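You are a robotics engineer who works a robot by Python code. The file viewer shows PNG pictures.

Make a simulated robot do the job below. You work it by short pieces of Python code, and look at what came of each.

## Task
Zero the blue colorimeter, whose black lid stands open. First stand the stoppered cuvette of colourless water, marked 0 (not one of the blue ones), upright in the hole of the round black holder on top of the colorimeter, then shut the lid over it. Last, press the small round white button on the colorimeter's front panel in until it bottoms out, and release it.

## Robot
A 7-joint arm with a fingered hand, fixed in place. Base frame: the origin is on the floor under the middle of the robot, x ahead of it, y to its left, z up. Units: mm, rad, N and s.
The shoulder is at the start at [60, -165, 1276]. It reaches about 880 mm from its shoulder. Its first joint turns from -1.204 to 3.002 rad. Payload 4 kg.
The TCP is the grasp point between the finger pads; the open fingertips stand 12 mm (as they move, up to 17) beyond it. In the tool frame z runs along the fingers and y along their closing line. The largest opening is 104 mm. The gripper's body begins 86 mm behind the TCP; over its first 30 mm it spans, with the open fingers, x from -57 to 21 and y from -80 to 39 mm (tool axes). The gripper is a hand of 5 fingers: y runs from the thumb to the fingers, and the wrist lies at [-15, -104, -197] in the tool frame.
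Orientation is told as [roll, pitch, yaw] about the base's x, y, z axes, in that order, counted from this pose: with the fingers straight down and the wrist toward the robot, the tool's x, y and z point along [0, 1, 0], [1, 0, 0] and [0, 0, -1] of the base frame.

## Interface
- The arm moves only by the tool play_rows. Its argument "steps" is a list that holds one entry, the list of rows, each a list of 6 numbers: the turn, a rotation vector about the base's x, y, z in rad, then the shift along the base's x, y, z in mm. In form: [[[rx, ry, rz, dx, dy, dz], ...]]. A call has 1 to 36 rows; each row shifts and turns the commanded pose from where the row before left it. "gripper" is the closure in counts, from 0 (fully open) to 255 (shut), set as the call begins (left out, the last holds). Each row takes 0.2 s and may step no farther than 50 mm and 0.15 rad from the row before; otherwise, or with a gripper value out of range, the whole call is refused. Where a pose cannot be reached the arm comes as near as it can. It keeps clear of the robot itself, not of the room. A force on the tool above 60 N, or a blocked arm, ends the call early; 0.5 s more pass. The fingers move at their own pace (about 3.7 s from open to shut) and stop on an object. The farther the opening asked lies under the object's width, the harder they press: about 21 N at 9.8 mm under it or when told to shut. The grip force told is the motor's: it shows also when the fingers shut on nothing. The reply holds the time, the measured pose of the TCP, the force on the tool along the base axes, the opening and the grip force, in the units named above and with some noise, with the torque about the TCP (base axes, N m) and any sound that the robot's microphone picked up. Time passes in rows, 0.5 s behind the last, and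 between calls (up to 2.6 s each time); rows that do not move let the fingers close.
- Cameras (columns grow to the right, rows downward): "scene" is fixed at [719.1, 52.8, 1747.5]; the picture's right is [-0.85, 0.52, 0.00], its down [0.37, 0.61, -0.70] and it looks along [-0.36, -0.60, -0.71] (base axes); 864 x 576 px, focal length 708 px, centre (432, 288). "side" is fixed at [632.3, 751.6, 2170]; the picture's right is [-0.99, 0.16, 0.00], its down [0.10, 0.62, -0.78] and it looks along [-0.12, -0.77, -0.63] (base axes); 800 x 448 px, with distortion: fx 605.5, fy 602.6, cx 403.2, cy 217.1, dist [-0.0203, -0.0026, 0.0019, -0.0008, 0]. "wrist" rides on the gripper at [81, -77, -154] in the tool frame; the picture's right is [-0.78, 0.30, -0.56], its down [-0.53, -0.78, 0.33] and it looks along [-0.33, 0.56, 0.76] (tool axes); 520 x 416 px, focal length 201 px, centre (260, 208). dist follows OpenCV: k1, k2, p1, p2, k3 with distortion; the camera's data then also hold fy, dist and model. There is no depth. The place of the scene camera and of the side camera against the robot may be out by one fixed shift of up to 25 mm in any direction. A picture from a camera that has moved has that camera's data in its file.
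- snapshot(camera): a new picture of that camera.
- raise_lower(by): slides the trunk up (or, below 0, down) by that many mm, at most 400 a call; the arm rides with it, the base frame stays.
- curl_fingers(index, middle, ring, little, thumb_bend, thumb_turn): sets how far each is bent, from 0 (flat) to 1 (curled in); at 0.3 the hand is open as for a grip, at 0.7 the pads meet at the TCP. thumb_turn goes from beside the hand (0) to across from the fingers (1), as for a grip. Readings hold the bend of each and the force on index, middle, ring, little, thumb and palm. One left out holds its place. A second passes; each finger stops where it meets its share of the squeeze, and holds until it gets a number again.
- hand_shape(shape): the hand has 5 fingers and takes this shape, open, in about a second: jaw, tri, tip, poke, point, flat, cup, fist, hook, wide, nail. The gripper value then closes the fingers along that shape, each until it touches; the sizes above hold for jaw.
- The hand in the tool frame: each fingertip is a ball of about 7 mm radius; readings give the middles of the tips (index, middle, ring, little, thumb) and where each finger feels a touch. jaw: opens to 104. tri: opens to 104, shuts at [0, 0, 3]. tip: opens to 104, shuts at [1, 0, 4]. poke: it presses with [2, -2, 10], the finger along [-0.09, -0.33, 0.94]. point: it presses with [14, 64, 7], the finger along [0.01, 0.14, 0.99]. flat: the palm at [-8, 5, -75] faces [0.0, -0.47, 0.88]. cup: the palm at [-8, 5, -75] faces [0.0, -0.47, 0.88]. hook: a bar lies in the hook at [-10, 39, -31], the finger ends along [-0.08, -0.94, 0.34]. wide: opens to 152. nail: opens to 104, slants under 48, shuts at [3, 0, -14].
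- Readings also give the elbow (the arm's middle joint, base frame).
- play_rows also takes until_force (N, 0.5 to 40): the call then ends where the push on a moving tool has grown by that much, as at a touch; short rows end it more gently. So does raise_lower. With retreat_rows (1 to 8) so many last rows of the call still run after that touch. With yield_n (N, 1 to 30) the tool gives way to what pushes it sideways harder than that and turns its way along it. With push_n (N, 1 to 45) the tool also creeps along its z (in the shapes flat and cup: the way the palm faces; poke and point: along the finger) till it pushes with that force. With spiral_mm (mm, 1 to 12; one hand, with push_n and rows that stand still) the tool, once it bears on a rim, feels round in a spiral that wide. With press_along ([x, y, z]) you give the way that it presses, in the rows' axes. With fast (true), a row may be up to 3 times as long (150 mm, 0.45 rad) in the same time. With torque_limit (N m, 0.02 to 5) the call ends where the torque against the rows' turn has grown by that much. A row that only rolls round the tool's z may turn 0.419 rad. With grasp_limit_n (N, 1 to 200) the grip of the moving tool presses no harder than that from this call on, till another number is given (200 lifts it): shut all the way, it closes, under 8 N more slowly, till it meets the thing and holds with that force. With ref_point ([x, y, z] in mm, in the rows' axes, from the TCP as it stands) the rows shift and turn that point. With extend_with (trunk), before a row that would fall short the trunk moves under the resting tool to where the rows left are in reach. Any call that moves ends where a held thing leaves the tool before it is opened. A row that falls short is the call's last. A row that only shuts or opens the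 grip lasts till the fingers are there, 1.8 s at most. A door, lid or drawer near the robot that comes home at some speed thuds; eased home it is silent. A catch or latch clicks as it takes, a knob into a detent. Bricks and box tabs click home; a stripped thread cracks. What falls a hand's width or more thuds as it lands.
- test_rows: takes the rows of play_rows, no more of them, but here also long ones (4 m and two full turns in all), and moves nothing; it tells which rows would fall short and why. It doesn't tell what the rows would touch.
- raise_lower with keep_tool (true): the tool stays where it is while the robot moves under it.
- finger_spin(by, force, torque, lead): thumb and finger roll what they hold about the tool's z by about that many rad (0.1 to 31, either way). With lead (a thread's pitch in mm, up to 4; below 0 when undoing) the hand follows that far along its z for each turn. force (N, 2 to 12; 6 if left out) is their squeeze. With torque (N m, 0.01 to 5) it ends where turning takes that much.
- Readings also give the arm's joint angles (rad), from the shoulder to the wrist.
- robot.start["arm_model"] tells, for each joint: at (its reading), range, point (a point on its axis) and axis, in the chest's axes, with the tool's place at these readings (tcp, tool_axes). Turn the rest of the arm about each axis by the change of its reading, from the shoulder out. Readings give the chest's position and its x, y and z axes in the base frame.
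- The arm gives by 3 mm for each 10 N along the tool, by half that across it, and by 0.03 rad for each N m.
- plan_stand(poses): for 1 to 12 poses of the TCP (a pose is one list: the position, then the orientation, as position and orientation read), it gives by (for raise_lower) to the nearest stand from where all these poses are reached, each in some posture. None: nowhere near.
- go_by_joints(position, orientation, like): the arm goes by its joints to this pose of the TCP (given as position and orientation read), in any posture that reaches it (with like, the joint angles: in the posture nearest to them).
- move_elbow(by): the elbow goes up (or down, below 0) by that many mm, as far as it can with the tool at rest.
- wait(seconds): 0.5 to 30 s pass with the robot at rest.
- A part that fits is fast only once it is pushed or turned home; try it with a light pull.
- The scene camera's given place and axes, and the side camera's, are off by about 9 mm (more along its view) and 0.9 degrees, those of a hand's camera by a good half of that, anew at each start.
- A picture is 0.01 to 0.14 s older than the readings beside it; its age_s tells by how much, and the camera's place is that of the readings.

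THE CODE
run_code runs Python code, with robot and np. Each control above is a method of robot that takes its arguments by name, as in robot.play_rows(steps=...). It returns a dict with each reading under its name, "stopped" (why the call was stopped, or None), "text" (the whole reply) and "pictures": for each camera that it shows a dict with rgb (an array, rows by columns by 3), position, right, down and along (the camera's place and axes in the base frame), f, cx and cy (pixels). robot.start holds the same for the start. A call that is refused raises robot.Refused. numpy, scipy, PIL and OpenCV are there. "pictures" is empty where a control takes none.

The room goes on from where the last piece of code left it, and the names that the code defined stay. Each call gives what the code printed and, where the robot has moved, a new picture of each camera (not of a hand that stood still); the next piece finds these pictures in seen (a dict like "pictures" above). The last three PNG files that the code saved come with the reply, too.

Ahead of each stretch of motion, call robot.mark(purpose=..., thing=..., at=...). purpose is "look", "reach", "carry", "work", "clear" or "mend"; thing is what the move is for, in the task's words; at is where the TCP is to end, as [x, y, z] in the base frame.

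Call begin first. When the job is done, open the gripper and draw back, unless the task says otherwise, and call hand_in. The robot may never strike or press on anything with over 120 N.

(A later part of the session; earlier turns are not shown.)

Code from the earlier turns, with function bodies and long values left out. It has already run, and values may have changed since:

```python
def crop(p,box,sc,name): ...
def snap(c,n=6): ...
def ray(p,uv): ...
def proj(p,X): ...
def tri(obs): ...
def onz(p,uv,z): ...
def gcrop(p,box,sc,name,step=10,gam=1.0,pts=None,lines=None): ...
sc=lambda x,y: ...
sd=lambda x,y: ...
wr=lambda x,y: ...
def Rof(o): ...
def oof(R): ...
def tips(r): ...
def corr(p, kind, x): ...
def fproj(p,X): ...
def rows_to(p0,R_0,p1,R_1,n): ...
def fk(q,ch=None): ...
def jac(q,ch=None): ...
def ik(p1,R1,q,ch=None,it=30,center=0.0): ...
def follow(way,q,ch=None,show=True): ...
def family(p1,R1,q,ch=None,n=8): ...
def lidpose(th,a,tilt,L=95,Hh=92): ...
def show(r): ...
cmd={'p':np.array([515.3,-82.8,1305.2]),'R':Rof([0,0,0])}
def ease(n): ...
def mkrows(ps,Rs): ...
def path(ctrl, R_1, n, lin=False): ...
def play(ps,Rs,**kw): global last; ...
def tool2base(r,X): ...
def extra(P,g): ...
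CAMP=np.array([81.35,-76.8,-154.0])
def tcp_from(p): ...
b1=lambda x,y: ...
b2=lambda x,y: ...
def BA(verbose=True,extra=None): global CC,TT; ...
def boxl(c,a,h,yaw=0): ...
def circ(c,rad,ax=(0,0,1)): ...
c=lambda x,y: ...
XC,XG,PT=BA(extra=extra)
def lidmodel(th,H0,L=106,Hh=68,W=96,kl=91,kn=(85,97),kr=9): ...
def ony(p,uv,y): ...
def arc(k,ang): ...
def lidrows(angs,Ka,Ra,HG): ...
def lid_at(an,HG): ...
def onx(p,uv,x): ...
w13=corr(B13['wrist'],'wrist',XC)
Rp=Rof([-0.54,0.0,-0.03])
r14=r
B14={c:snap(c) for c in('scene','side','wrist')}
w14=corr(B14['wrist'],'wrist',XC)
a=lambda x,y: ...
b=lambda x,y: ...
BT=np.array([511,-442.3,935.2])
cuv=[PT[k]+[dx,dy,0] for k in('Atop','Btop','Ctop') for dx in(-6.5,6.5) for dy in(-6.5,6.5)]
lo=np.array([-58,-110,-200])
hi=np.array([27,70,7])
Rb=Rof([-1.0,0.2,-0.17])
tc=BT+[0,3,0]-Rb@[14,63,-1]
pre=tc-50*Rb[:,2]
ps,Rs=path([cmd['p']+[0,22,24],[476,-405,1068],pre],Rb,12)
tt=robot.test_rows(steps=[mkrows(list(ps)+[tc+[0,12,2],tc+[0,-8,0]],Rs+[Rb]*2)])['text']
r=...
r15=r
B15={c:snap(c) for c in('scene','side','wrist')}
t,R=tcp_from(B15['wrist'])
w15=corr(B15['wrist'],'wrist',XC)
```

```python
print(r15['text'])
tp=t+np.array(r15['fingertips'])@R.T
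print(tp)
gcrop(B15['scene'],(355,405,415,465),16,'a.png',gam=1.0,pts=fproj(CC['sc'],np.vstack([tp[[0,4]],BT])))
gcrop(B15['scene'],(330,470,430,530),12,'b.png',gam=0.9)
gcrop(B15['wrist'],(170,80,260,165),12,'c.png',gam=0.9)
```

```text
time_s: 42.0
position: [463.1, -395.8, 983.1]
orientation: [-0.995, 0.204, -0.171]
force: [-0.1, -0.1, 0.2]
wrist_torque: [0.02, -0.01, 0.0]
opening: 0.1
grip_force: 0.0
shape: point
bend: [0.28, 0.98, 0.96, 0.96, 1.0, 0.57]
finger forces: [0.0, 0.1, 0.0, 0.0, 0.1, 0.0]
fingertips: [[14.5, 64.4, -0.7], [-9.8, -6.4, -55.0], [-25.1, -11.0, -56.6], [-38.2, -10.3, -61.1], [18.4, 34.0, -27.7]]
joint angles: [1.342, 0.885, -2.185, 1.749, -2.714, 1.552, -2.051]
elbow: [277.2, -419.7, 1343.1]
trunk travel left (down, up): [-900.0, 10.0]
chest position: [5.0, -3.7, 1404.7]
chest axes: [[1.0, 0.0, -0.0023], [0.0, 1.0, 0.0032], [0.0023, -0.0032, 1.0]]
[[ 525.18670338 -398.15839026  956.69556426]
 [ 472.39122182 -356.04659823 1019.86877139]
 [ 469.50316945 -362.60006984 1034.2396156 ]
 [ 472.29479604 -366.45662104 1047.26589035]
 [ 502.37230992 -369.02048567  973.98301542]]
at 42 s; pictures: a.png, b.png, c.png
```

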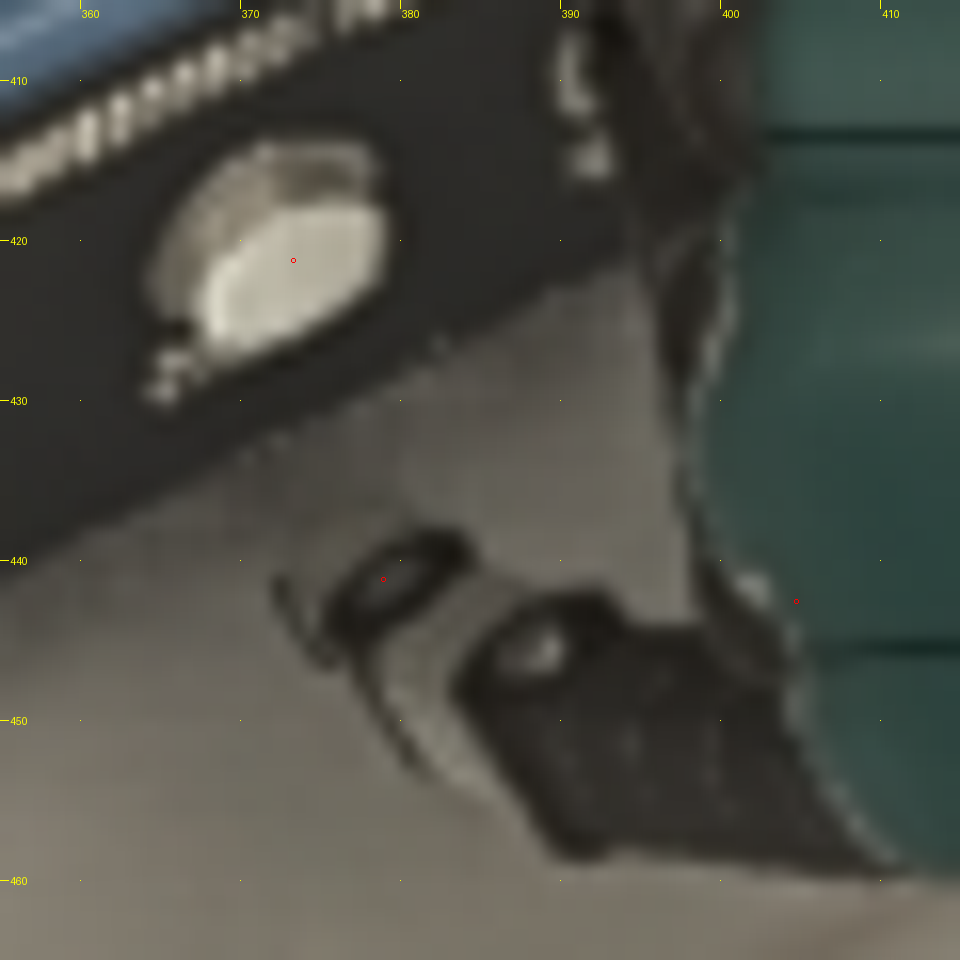

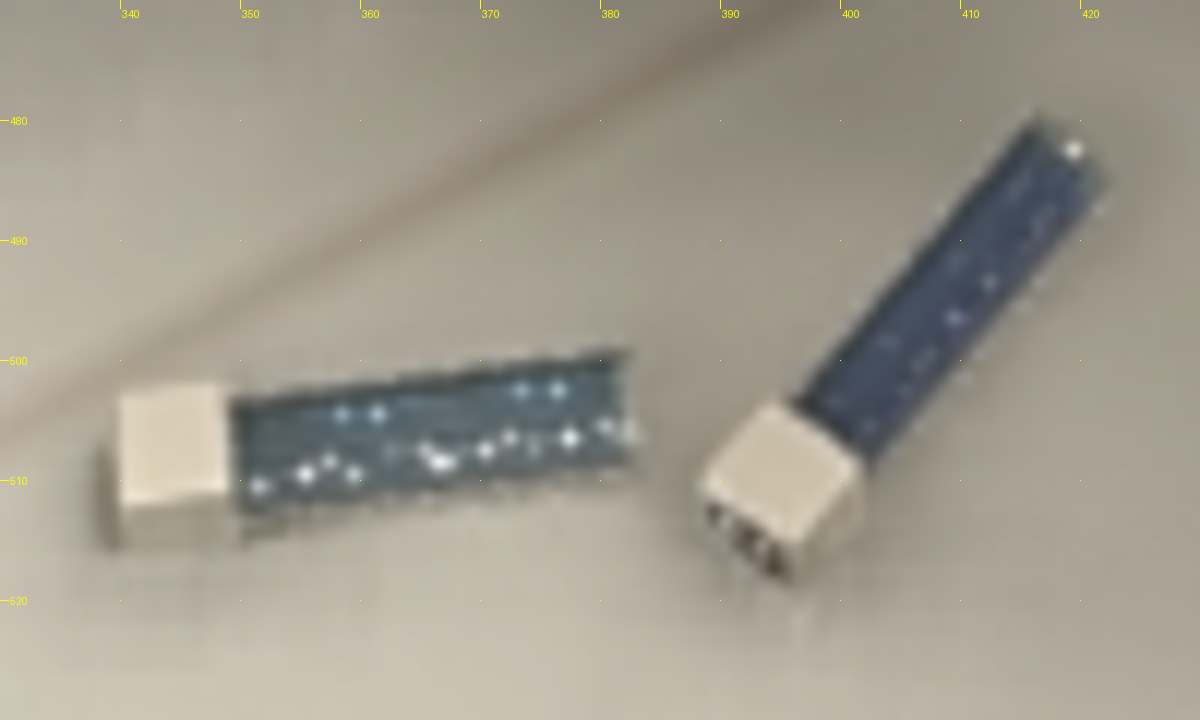

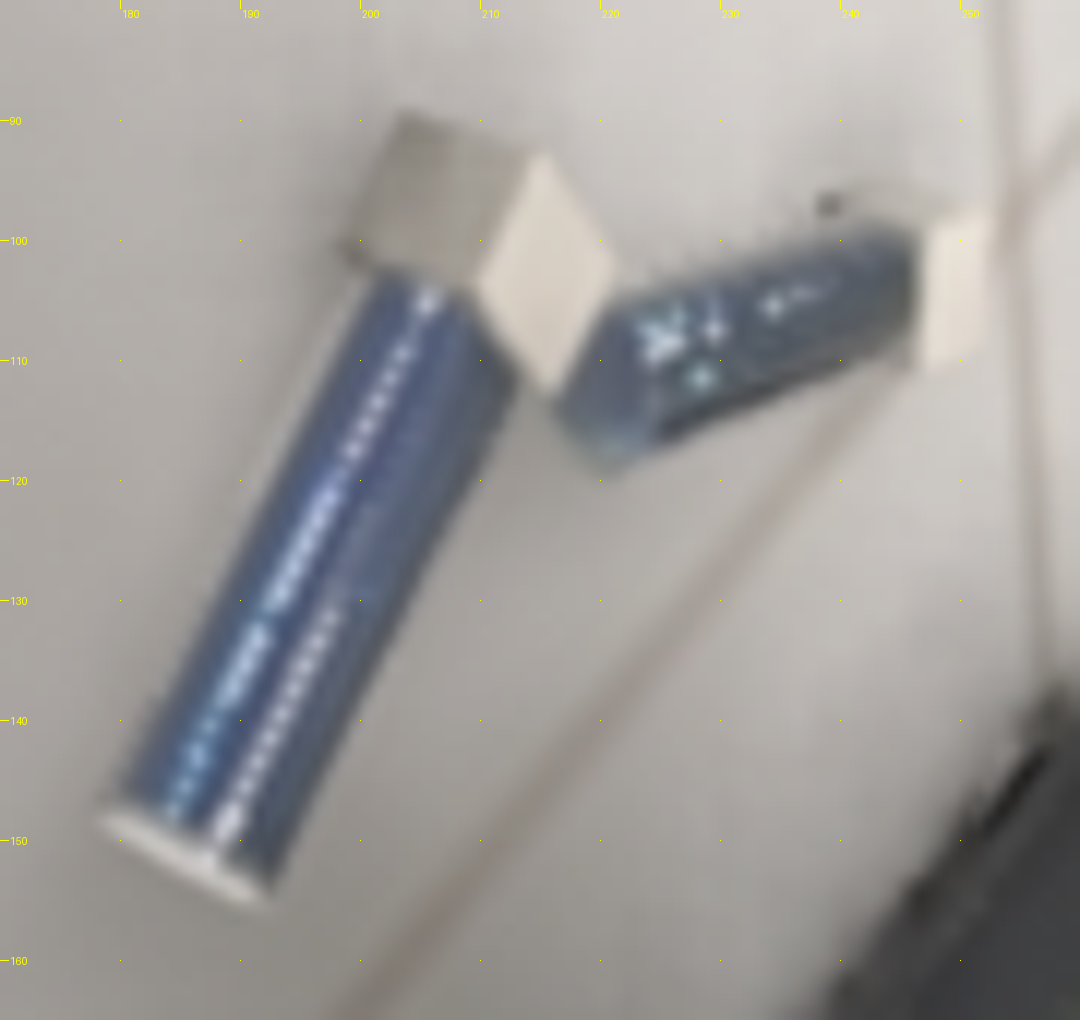

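```python
Ract=Rof([-0.997,0.204,-0.172])
off=np.array([463.3,-395.8,982.4])-cmd['p'];print(off)
ct=np.array([14.5,64.5,1.0])
def tcp_for(y): return np.array([511.2,y,936.0])-Ract@ct-off*0.8
robot.mark(purpose='reach',thing='small round white button on the front panel',at=tcp_for(-428).round(1).tolist())
ps,Rs=path([tcp_for(-420),tcp_for(-428)],Rb,6)
r=play(ps,Rs);r16=r
B16={c:snap(c) for c in('scene','side','wrist')}
t,R=tcp_from(B16['wrist']);print(t,oof(R),'tip',t+R@ct,tool2base(r,ct))
w16=corr(B16['wrist'],'wrist',XC)
gcrop(B16['wrist'],(200,140,310,250),10,'a.png',gam=0.7,pts=fproj(w16,np.vstack([t+R@ct,BT])))
gcrop(B16['scene'],(345,395,405,455),14,'b.png',gam=0.8,pts=fproj(CC['sc'],np.vstack([t+R@ct,BT])))
gcrop(B16['side'],(360,275,410,315),16,'c.png',gam=0.8)
```

```text
[-0.03248557  1.15727166 -2.80901344]
stopped None
  time_s 43.6
  position [450.5, -424.2, 961.7]
  orientation [-0.998, 0.205, -0.174]
  force [-0.8, 0.2, -0.4]
  wrist_torque [0.04, 0.03, -0.03]
  opening 96.1
  grip_force 0.0
  bend [0.29, 1.0, 1.0, 1.0, 0.99, 0.87]
  finger forces [0.0, 0.0, 0.0, 0.0, 0.1, 0.1]
  fingertips [[14.7, 61.6, 0.2], [-10.4, -6.3, -58.3], [-25.3, -9.4, -62.3], [-37.1, -10.3, -67.3], [18.2, 30.8, -27.3]]
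  joint angles [1.306, 0.925, -2.215, 1.714, -2.766, 1.482, -2.026]
  elbow [268.1, -427.5, 1335.0]
  chest position [4.9, -4.0, 1404.7]
 * joints allow a turn about the tool's z of [2.618, -0.873]
cmd [ 450.3 -425.5  963.8] [-1.    0.2  -0.17]
[ 450.28307924 -423.48659434  960.22200067] [-0.99657564  0.20248048 -0.16983882] tip [ 511.2249514  -426.79834866  934.79326688] [ 511.35912945 -427.77168498  936.10880174]
at 44 s; pictures: scene, wrist, side, a.png, b.png, c.png
```

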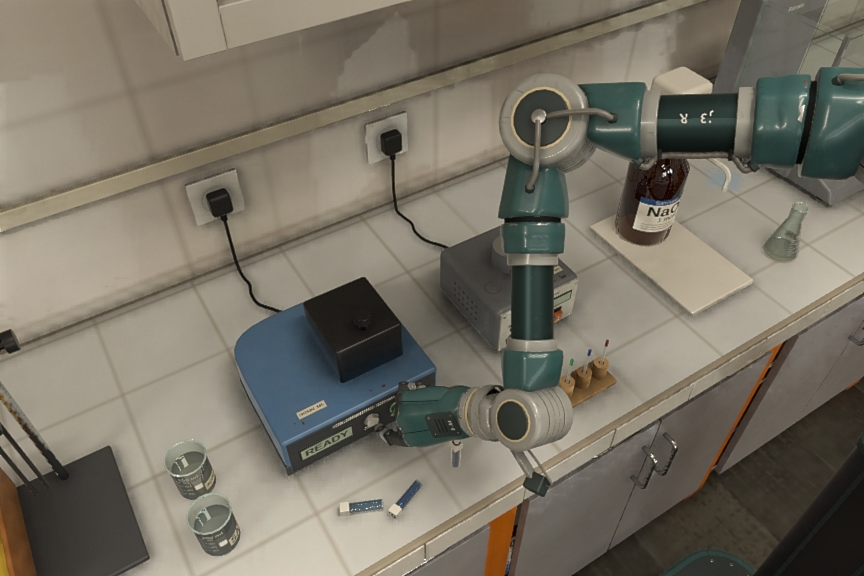

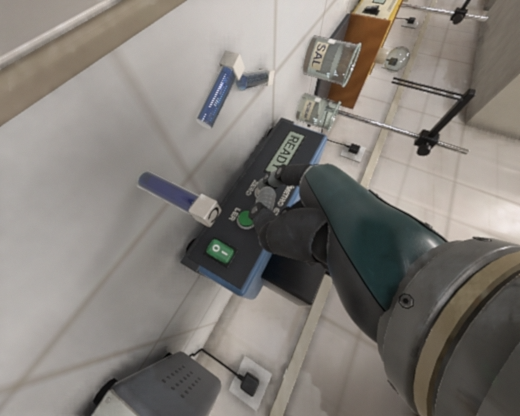

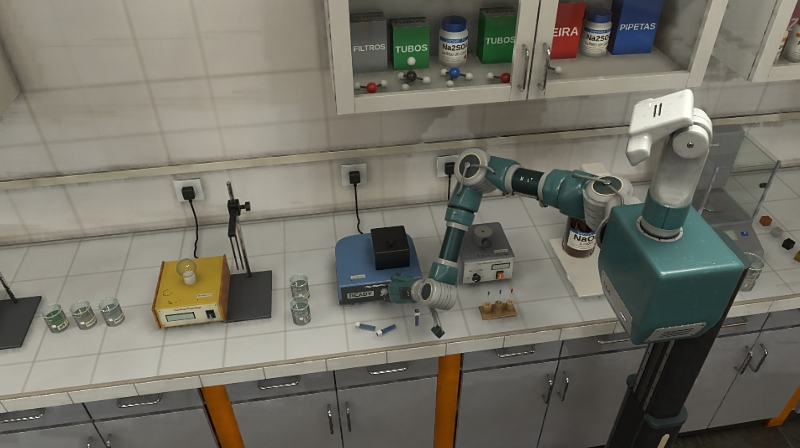

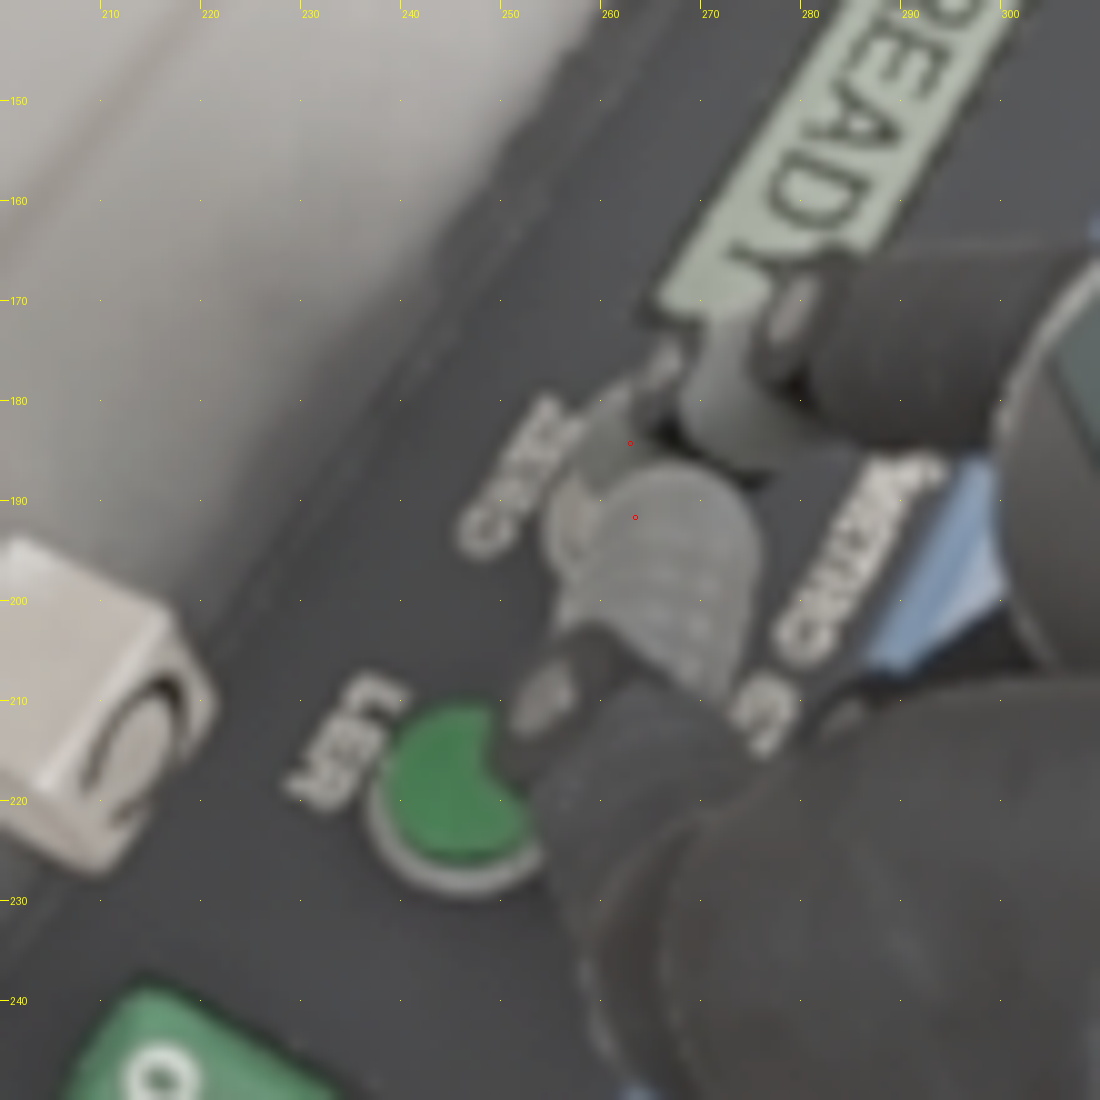

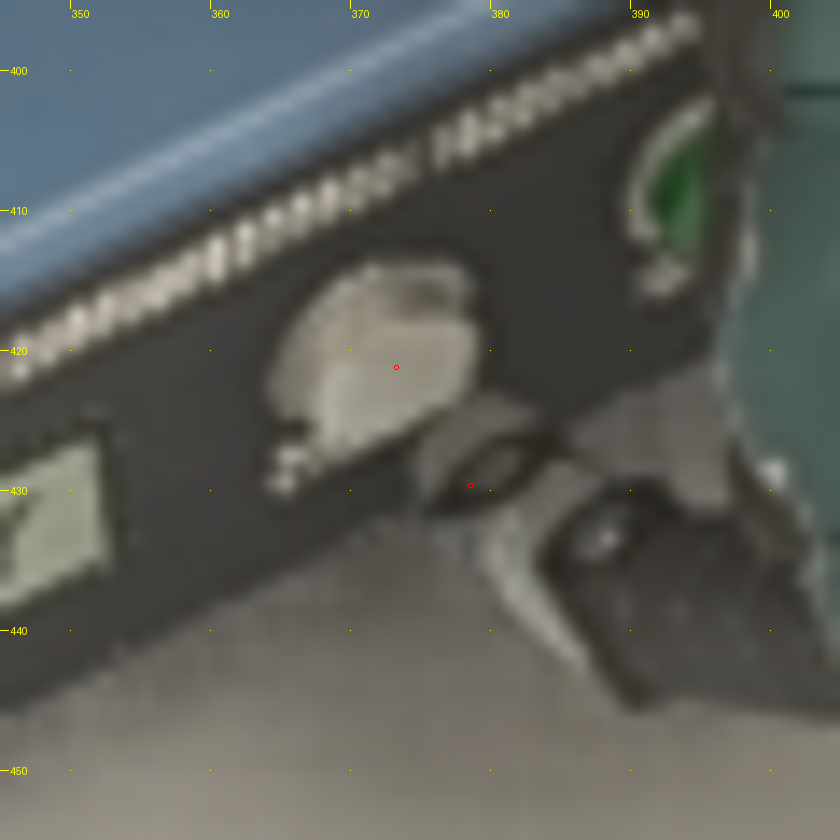

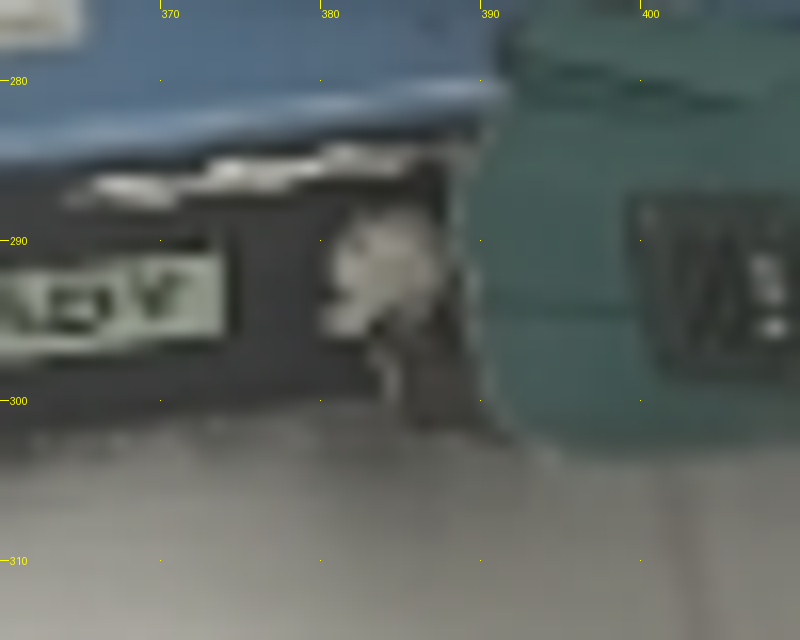

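```python
pb=cmd['p'].copy()
dy=np.cumsum([2,2,2]+[1.4]*10)
ps=[pb+[2.7*min(1,d/4),-d,0] for d in dy]
ps+=[ps[-1]+np.array([0,1,0.15])*d for d in(4,10,16)]
tt=robot.test_rows(steps=[mkrows(ps,[Rb]*len(ps))])['text'];print(tt);assert tt.startswith('every')
robot.mark(purpose='work',thing='small round white button: press till it bottoms out, release',at=(pb+[2.7,-13,0]).round(1).tolist())
r=play(ps,[Rb]*len(ps),until_force=10,retreat_rows=3);r17=r
print(r['text'])
B17={c:snap(c) for c in('scene','side','wrist')}
t,R=tcp_from(B17['wrist']);print(t,oof(R))
gcrop(B17['wrist'],(200,120,320,250),8,'a.png',gam=0.7)
gcrop(B17['scene'],(290,385,420,475),8,'b.png',gam=0.8)
```

```text
every row is in reach
fingertips at the last pose, as now bent (base frame): [[512.0, -431.0, 941.0], [462.0, -386.0, 1005.0], [461.0, -391.0, 1020.0], [463.0, -393.0, 1033.0], [489.0, -401.0, 958.0]]
stopped None
  time_s 47.9
  position [450.9, -425.8, 965.1]
  orientation [-0.997, 0.199, -0.172]
  force [0.6, -0.3, -0.7]
  wrist_torque [-0.02, -0.01, 0.04]
  opening 96.1
  grip_force 0.1
  bend [0.29, 1.0, 1.0, 1.0, 0.99, 0.87]
  finger forces [0.0, 0.0, 0.0, 0.0, 0.0, 0.0]
  fingertips [[12.1, 61.9, 0.4], [-10.4, -6.3, -58.3], [-25.3, -9.4, -62.3], [-37.1, -10.3, -67.3], [18.2, 30.8, -27.3]]
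  joint angles [1.312, 0.932, -2.213, 1.719, -2.77, 1.482, -2.032]
  elbow [264.6, -428.0, 1338.3]
  chest position [4.8, -3.9, 1404.7]
 * joints allow a turn about the tool's z of [2.618, -0.873]
 * a touch in row 14; it went on from row 15 
 * heard click
cmd [ 453.  -429.5  966.2] [-1.    0.2  -0.17]
time_s: 47.9
position: [450.9, -425.8, 965.1]
orientation: [-0.997, 0.199, -0.172]
force: [0.6, -0.3, -0.7]
wrist_torque: [-0.02, -0.01, 0.04]
opening: 96.1
grip_force: 0.1
shape: point
bend: [0.29, 1.0, 1.0, 1.0, 0.99, 0.87]
finger forces: [0.0, 0.0, 0.0, 0.0, 0.0, 0.0]
fingertips: [[12.1, 61.9, 0.4], [-10.4, -6.3, -58.3], [-25.3, -9.4, -62.3], [-37.1, -10.3, -67.3], [18.2, 30.8, -27.3]]
joint angles: [1.312, 0.932, -2.213, 1.719, -2.77, 1.482, -2.032]
elbow: [264.6, -428.0, 1338.3]
joints allow a turn about the tool's z of: [2.618, -0.873]
a touch in row 14; it went on from row 15
trunk travel left (down, up): [-900.0, 10.0]
chest position: [4.8, -3.9, 1404.7]
chest axes: [[1.0, -0.0004, -0.0022], [0.0004, 1.0, 0.0033], [0.0022, -0.0033, 1.0]]
heard: click
[ 452.91708617 -425.4313271   964.51157592] [-0.99435918  0.19740446 -0.16901466]
at 48 s; pictures: scene, wrist, side, a.png, b.png
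```

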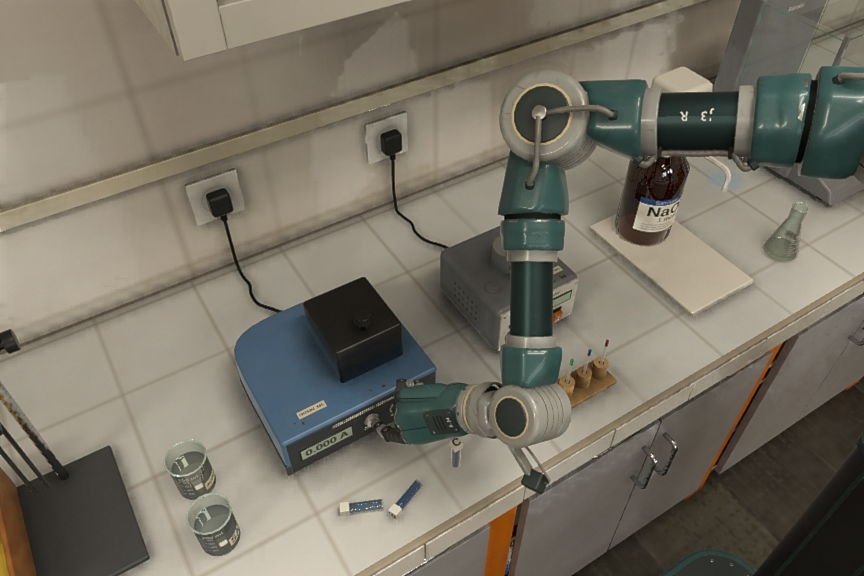

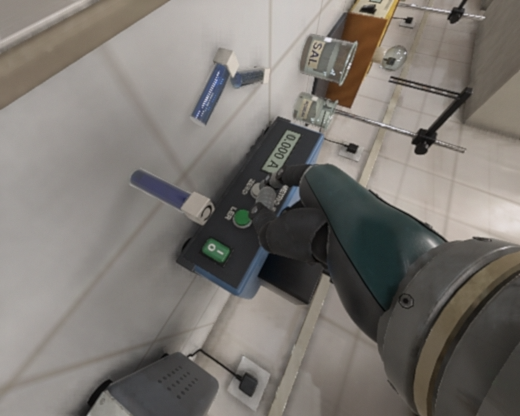

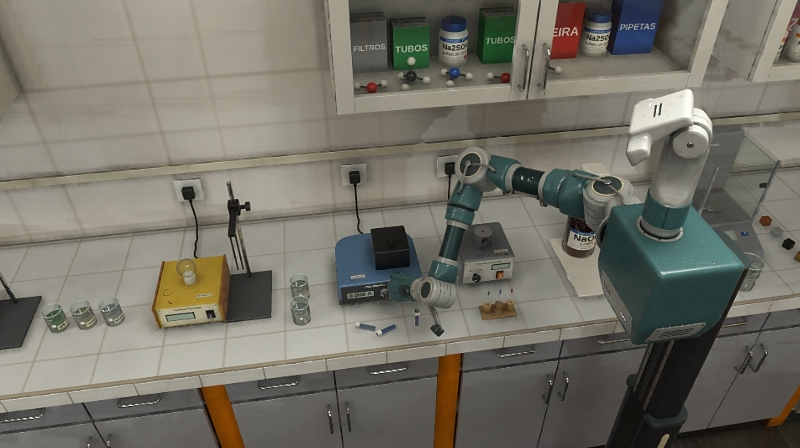

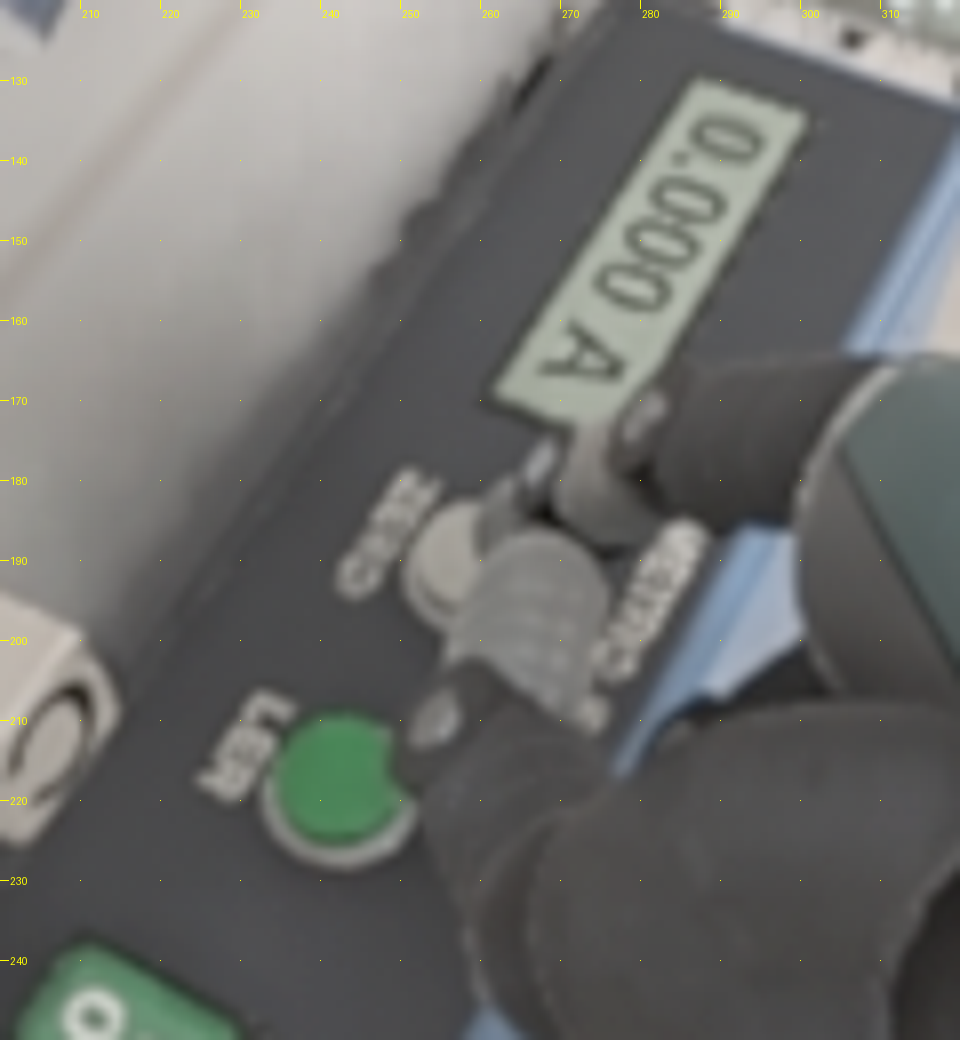

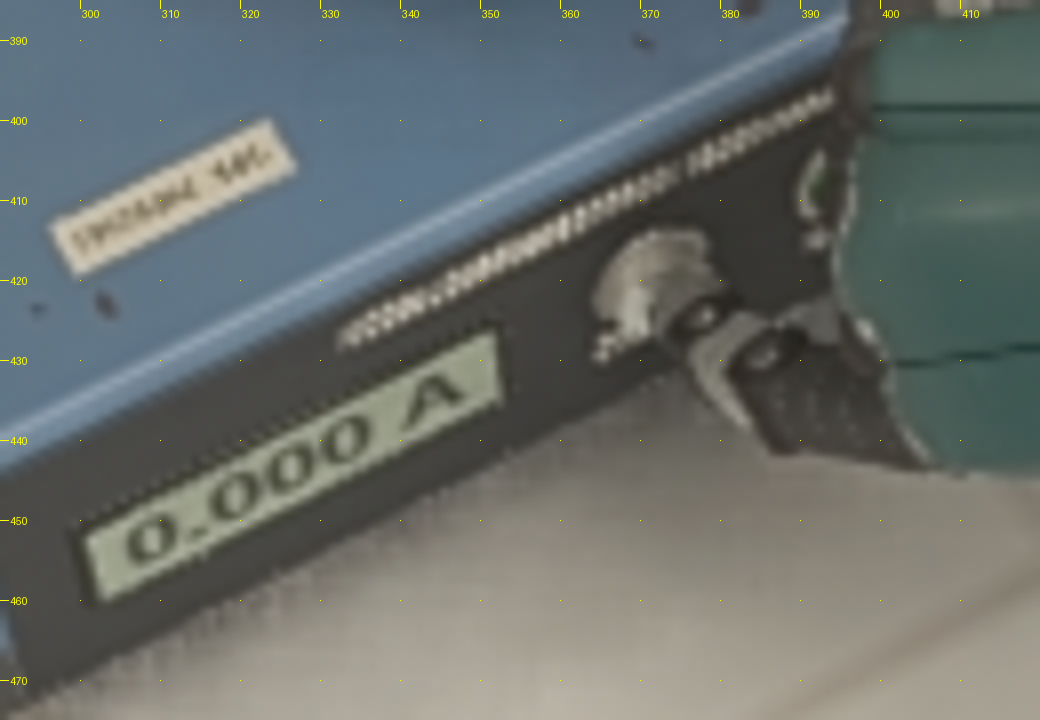

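```python
cmd['p']=np.array([452.3,-426.5,966.5]);cmd['R']=Rb.copy()
ZB=885.7
b=lambda x,y:(330+x/12,470+y/12)
def zz(uv,h): return onz(CC['sc'],uv,ZB+h)
Ast=np.mean([zz(b(*p),13) for p in((118,390),(224,381),(229,497),(120,503))],0)-[0,0,6.5]
Bst=np.mean([zz(b(*p),13) for p in((773,401),(860,462),(793,541),(700,483))],0)-[0,0,6.5]
Abt=zz(b(638,410),6.4);Bbt=zz(b(1080,140),6.4)
for st,bt in((Ast,Abt),(Bst,Bbt)):
    d=st-bt;print(st.round(1),bt.round(1),np.linalg.norm(d),np.degrees(np.arctan2(d[1],d[0])))
c=lambda x,y:(170+x/12,80+y/12)
print('B top face',tri([(w15,c(547,278)),(CC['sc'],b(781,472))]),'A',tri([(w15,c(955,290)),(CC['sc'],b(173,443))]))
print('edge',zz((420,540),0),zz((426,546),0))
def lying(st,ang):
    d=np.array([np.cos(ang),np.sin(ang),0]);u=np.array([-d[1],d[0],0]);z=np.array([0,0,1.])
    q=np.array([st+6.5*(i*u+j*z) for i,j in((1,1),(1,-1),(-1,-1),(-1,1),(1,1))])
    return [q+5.7*d,q-5.7*d]+[np.array([k+5.7*d,k-5.7*d]) for k in q[:4]]+[circ(st-52*d,6.3,d)]+[np.array([st-5.7*d+k*6.3*u,st-52*d+k*6.3*u]) for k in(1,-1)]
aA=np.arctan2(*(Ast-Abt)[1::-1]);aB=np.arctan2(*(Bst-Bbt)[1::-1])
Ls=lying(Ast,aA)+lying(Bst,aB)
w17=corr(B17['wrist'],'wrist',XC)
gcrop(B17['scene'],(330,470,430,530),12,'a.png',lines=[fproj(CC['sc'],L) for L in Ls])
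gcrop(B17['wrist'],(180,40,280,135),10,'b.png',lines=[fproj(w17,L) for L in Ls])
qn=np.array(r17['joint angles']);chn=np.array(r17['chest position'])
for dz in(0,-130,-250):
    print('--- dz',dz)
    w=[(cmd['p'],Rb),([520,-330,1050],Rof([-0.5,0,-1.0])),(Ast+[0,0,6],Rof([-0.1,0,aA-np.pi/2])),([610,-335,898],Rof([-0.1,0,-0.35])),(Bst+[0,0,6],Rof([-0.3,0,aB-np.pi/2])),([540,-325,898],Rof([-0.3,0,-0.35])),([540,-325,896],Rof([-1.2,0,-0.35])),([520,-340,990],Rof([-0.4,0,-0.9])),([490,-350,941],Rof([0.37,0,-1.57])),([560,-340,990],Rof([-0.4,0,-0.9])),([610,-335,896],Rof([-1.2,0,-0.35])),([570,-340,990],Rof([-0.4,0,-0.9])),([545,-350,941],Rof([0.37,0,-1.57])),(Bst+[0,0,4],Rof([-1.05,0,aB-np.pi/2]))]
    follow(w,qn,ch=chn+[0,0,dz])
rows=sum([rows_to(np.array(a_[0],float),a_[1],b_[0],b_[1],1) for a_,b_ in zip(w,w[1:])],[])
print(robot.test_rows(steps=[rows])['text'])
```

```text
[ 596.9 -368.4  892.2] [ 550.5 -348.   892.1] 50.7084094822564 -23.75733725053109
[ 542.  -330.3  892.2] [ 492.  -350.3  892.1] 53.83826939388575 21.71315333545242
B top face (array([ 542.4075587 , -329.71946637,  899.9388451 ]), [0.0, 0.0]) A (array([ 597.09468527, -367.75349259,  899.79649249]), [0.1, 0.1])
edge [ 533.01001092 -282.72689937  885.7       ] [ 530.60139019 -271.88570896  885.7       ]
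--- dz 0
[ 520 -330 1050] [-0.5  0.  -1. ] [ 1.36  0.79 -1.78  1.54 -2.26  1.79 -1.48] elb [ 307. -395. 1347.] wr [ 532. -198. 1230.] margin 0.22 0.0
[ 597. -368.  898.] [-0.1   0.   -1.99] [ 1.08  0.14 -1.57 -0.04 -2.11  1.38 -1.19] elb [ 361. -195. 1245.] wr [ 636. -274. 1099.] margin -0.08 0.022
[ 610 -335  898] [-0.1   0.   -0.35] [ 1.2  -0.19 -1.08 -0.99 -0.82  0.39 -4.33] elb [ 373.  -84. 1293.] wr [ 513. -295. 1096.] margin -1.33 0.0
[ 542. -330.  898.] [-0.3   0.   -1.19] [ 1.02 -0.34 -1.51 -0.9  -2.11  0.78 -2.17] elb [ 329.  -33. 1241.] wr [ 544. -217. 1091.] margin -0.93 0.0
[ 540 -325  898] [-0.3   0.   -0.35] [ 1.48 -0.01 -0.3  -1.25 -2.49 -0.34 -3.45] elb [ 402. -157. 1393.] wr [ 457. -248. 1091.] margin -1.29 0.0
[ 540 -325  896] [-1.2   0.   -0.35] [ 1.08 -0.24 -0.53 -0.65 -1.15 -1.04 -5.01] elb [ 359.  -76. 1264.] wr [ 503. -122.  981.] margin -2.01 0.0
[ 520 -340  990] [-0.4  0.  -0.9] [ 1.68 -0.12 -0.35 -1.3  -0.92 -0.48 -4.58] elb [ 394. -119. 1461.] wr [ 504. -219. 1177.] margin -1.57 0.0
[ 490 -350  941] [ 0.37  0.   -1.57] [ 1.3  -0.42 -0.92 -1.51 -0.4   0.15 -3.58] elb [ 358.  -13. 1335.] wr [ 405. -246. 1119.] margin -1.55 0.0
[ 560 -340  990] [-0.4  0.  -0.9] [ 1.66 -0.04 -0.25 -1.13 -0.93 -0.61 -4.69] elb [ 398. -148. 1454.] wr [ 544. -219. 1177.] margin -1.69 0.0
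[ 610 -335  896] [-1.2   0.   -0.35] [ 0.76 -0.   -0.38  0.26 -1.12 -1.24 -5.55] elb [ 310. -158. 1171.] wr [ 569. -133.  985.] margin -2.55 0.013
[ 570 -340  990] [-0.4  0.  -0.9] [ 0.5   0.05  0.1   1.32 -0.7  -1.56 -5.72] elb [ 242. -185. 1116.] wr [ 554. -219. 1177.] margin -2.72 0.0
[ 545 -350  941] [ 0.37  0.   -1.57] [ 0.24 -0.12  0.37  1.57 -0.7  -1.22 -4.91] elb [ 162. -134. 1081.] wr [ 460. -246. 1119.] margin -1.91 0.0
[ 542. -330.  896.] [-1.05  0.   -1.19] [ 0.91 -0.01  0.12  0.16 -1.04 -1.72 -5.28] elb [ 342. -166. 1211.] wr [ 612. -168. 1039.] margin -2.28 0.18
--- dz -130
[ 520 -330 1050] [-0.5  0.  -1. ] [ 1.61  0.86 -1.76  1.67 -2.13  1.97 -1.59] elb [ 298. -411. 1281.] wr [ 532. -198. 1230.] margin 0.03 0.0
[ 597. -368.  898.] [-0.1   0.   -1.99] [ 1.29  0.59 -1.62  0.85 -2.05  1.76 -0.89] elb [ 344. -338. 1193.] wr [ 643. -275. 1096.] margin 0.25 0.0
[ 610 -335  898] [-0.1   0.   -0.35] [ 1.37  0.99 -1.83  1.54 -2.4   0.93 -1.86] elb [ 260. -439. 1230.] wr [ 514. -295. 1096.] margin 0.47 0.0
[ 542. -330.  898.] [-0.3   0.   -1.19] [ 1.34  0.79 -1.78  1.46 -2.22  1.67 -1.26] elb [ 307. -394. 1214.] wr [ 544. -217. 1091.] margin 0.34 0.0
[ 540 -325  898] [-0.3   0.   -0.35] [ 1.4   1.02 -1.92  1.79 -2.54  1.22 -1.75] elb [ 251. -446. 1236.] wr [ 457. -248. 1091.] margin 0.32 0.0
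[ 540 -325  896] [-1.2   0.   -0.35] [ 1.34  0.5  -2.16  1.4  -2.57  1.84 -2.  ] elb [ 358. -313. 1193.] wr [ 503. -122.  982.] margin 0.17 0.0
[ 520 -340  990] [-0.4  0.  -0.9] [ 1.48  0.95 -1.74  1.74 -2.27  1.78 -1.56] elb [ 275. -430. 1253.] wr [ 504. -219. 1178.] margin 0.22 0.0
[ 490 -350  941] [ 0.37  0.   -1.57] [ 1.23  1.17 -1.67  2.02 -2.53  1.62 -0.46] elb [ 202. -472. 1223.] wr [ 405. -246. 1119.] margin 0.34 0.0
[ 560 -340  990] [-0.4  0.  -0.9] [ 1.49  0.86 -1.74  1.57 -2.26  1.73 -1.63] elb [ 298. -410. 1252.] wr [ 544. -219. 1178.] margin 0.27 0.0
[ 610 -335  896] [-1.2   0.   -0.35] [ 1.32  0.38 -2.14  1.06 -2.56  1.65 -2.15] elb [ 371. -277. 1183.] wr [ 573. -132.  982.] margin 0.3 0.0
[ 570 -340  990] [-0.4  0.  -0.9] [ 1.49  0.83 -1.74  1.53 -2.26  1.72 -1.65] elb [ 304. -405. 1252.] wr [ 554. -219. 1178.] margin 0.28 0.0
[ 545 -350  941] [ 0.37  0.   -1.57] [ 1.25  1.06 -1.63  1.83 -2.49  1.58 -0.54] elb [ 235. -453. 1215.] wr [ 460. -246. 1119.] margin 0.37 0.0
[ 542. -330.  896.] [-1.05  0.   -1.19] [ 1.23  0.23 -1.93  0.47 -2.16  1.93 -2.02] elb [ 375. -224. 1155.] wr [ 655. -173. 1007.] margin 0.08 0.0
--- dz -250
[ 520 -330 1050] [-0.5  0.  -1. ] [ 1.84  0.86 -1.72  1.65 -2.03  2.13 -1.73] elb [ 292. -410. 1215.] wr [ 532. -198. 1230.] margin -0.12 0.0
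[ 597. -368.  898.] [-0.1   0.   -1.99] [ 1.5   0.68 -1.63  1.03 -1.99  1.96 -0.9 ] elb [ 338. -364. 1134.] wr [ 643. -275. 1096.] margin 0.05 0.0
[ 610 -335  898] [-0.1   0.   -0.35] [ 1.57  1.07 -1.74  1.67 -2.22  1.14 -2.03] elb [ 241. -455. 1151.] wr [ 514. -295. 1096.] margin 0.64 0.0
[ 542. -330.  898.] [-0.3   0.   -1.19] [ 1.56  0.87 -1.75  1.6  -2.11  1.86 -1.35] elb [ 297. -412. 1150.] wr [ 544. -217. 1091.] margin 0.15 0.0
[ 540 -325  898] [-0.3   0.   -0.35] [ 1.62  1.12 -1.83  1.93 -2.34  1.4  -1.93] elb [ 228. -463. 1157.] wr [ 457. -248. 1091.] margin 0.52 0.0
[ 540 -325  896] [-1.2   0.   -0.35] [ 1.58  0.62 -2.11  1.66 -2.52  1.97 -2.12] elb [ 349. -349. 1146.] wr [ 503. -122.  982.] margin 0.03 0.0
[ 520 -340  990] [-0.4  0.  -0.9] [ 1.7   0.97 -1.67  1.78 -2.14  1.96 -1.7 ] elb [ 268. -436. 1179.] wr [ 504. -219. 1178.] margin 0.04 0.0
[ 490 -350  941] [ 0.37  0.   -1.57] [ 1.49  1.25 -1.59  2.14 -2.32  1.81 -0.61] elb [ 189. -482. 1144.] wr [ 405. -246. 1119.] margin 0.2 0.0
[ 560 -340  990] [-0.4  0.  -0.9] [ 1.7   0.88 -1.68  1.61 -2.16  1.91 -1.77] elb [ 291. -416. 1181.] wr [ 544. -219. 1178.] margin 0.1 0.0
[ 610 -335  896] [-1.2   0.   -0.35] [ 1.56  0.51 -2.1   1.35 -2.52  1.81 -2.25] elb [ 366. -318. 1140.] wr [ 573. -132.  982.] margin 0.2 0.0
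[ 570 -340  990] [-0.4  0.  -0.9] [ 1.69  0.86 -1.68  1.57 -2.17  1.89 -1.78] elb [ 297. -411. 1181.] wr [ 554. -219. 1178.] margin 0.11 0.0
[ 545 -350  941] [ 0.37  0.   -1.57] [ 1.48  1.13 -1.57  1.94 -2.32  1.77 -0.68] elb [ 226. -464. 1140.] wr [ 460. -246. 1119.] margin 0.24 0.0
[ 542. -330.  896.] [-1.05  0.   -1.19] [ 1.47  0.42 -1.92  0.9  -2.1   2.16 -1.97] elb [ 377. -289. 1117.] wr [ 655. -173. 1007.] margin -0.15 0.0
would fall short: row 2, 10, 13 (row 2: joint 4 at its end (1 is at the shoulder); short by 9.0 mm and 0.052 rad; the last pose is in reach with the trunk moved by -250.0 mm; with extend_with the robot looks for a place from which the rows are in reach)
fingertips at the last pose, as now bent (base frame): [[572.0, -386.0, 884.0], [582.0, -307.0, 932.0], [578.0, -306.0, 947.0], [576.0, -306.0, 960.0], [585.0, -347.0, 893.0]]
at 48 s; pictures: scene, wrist, side, a.png, b.png
```

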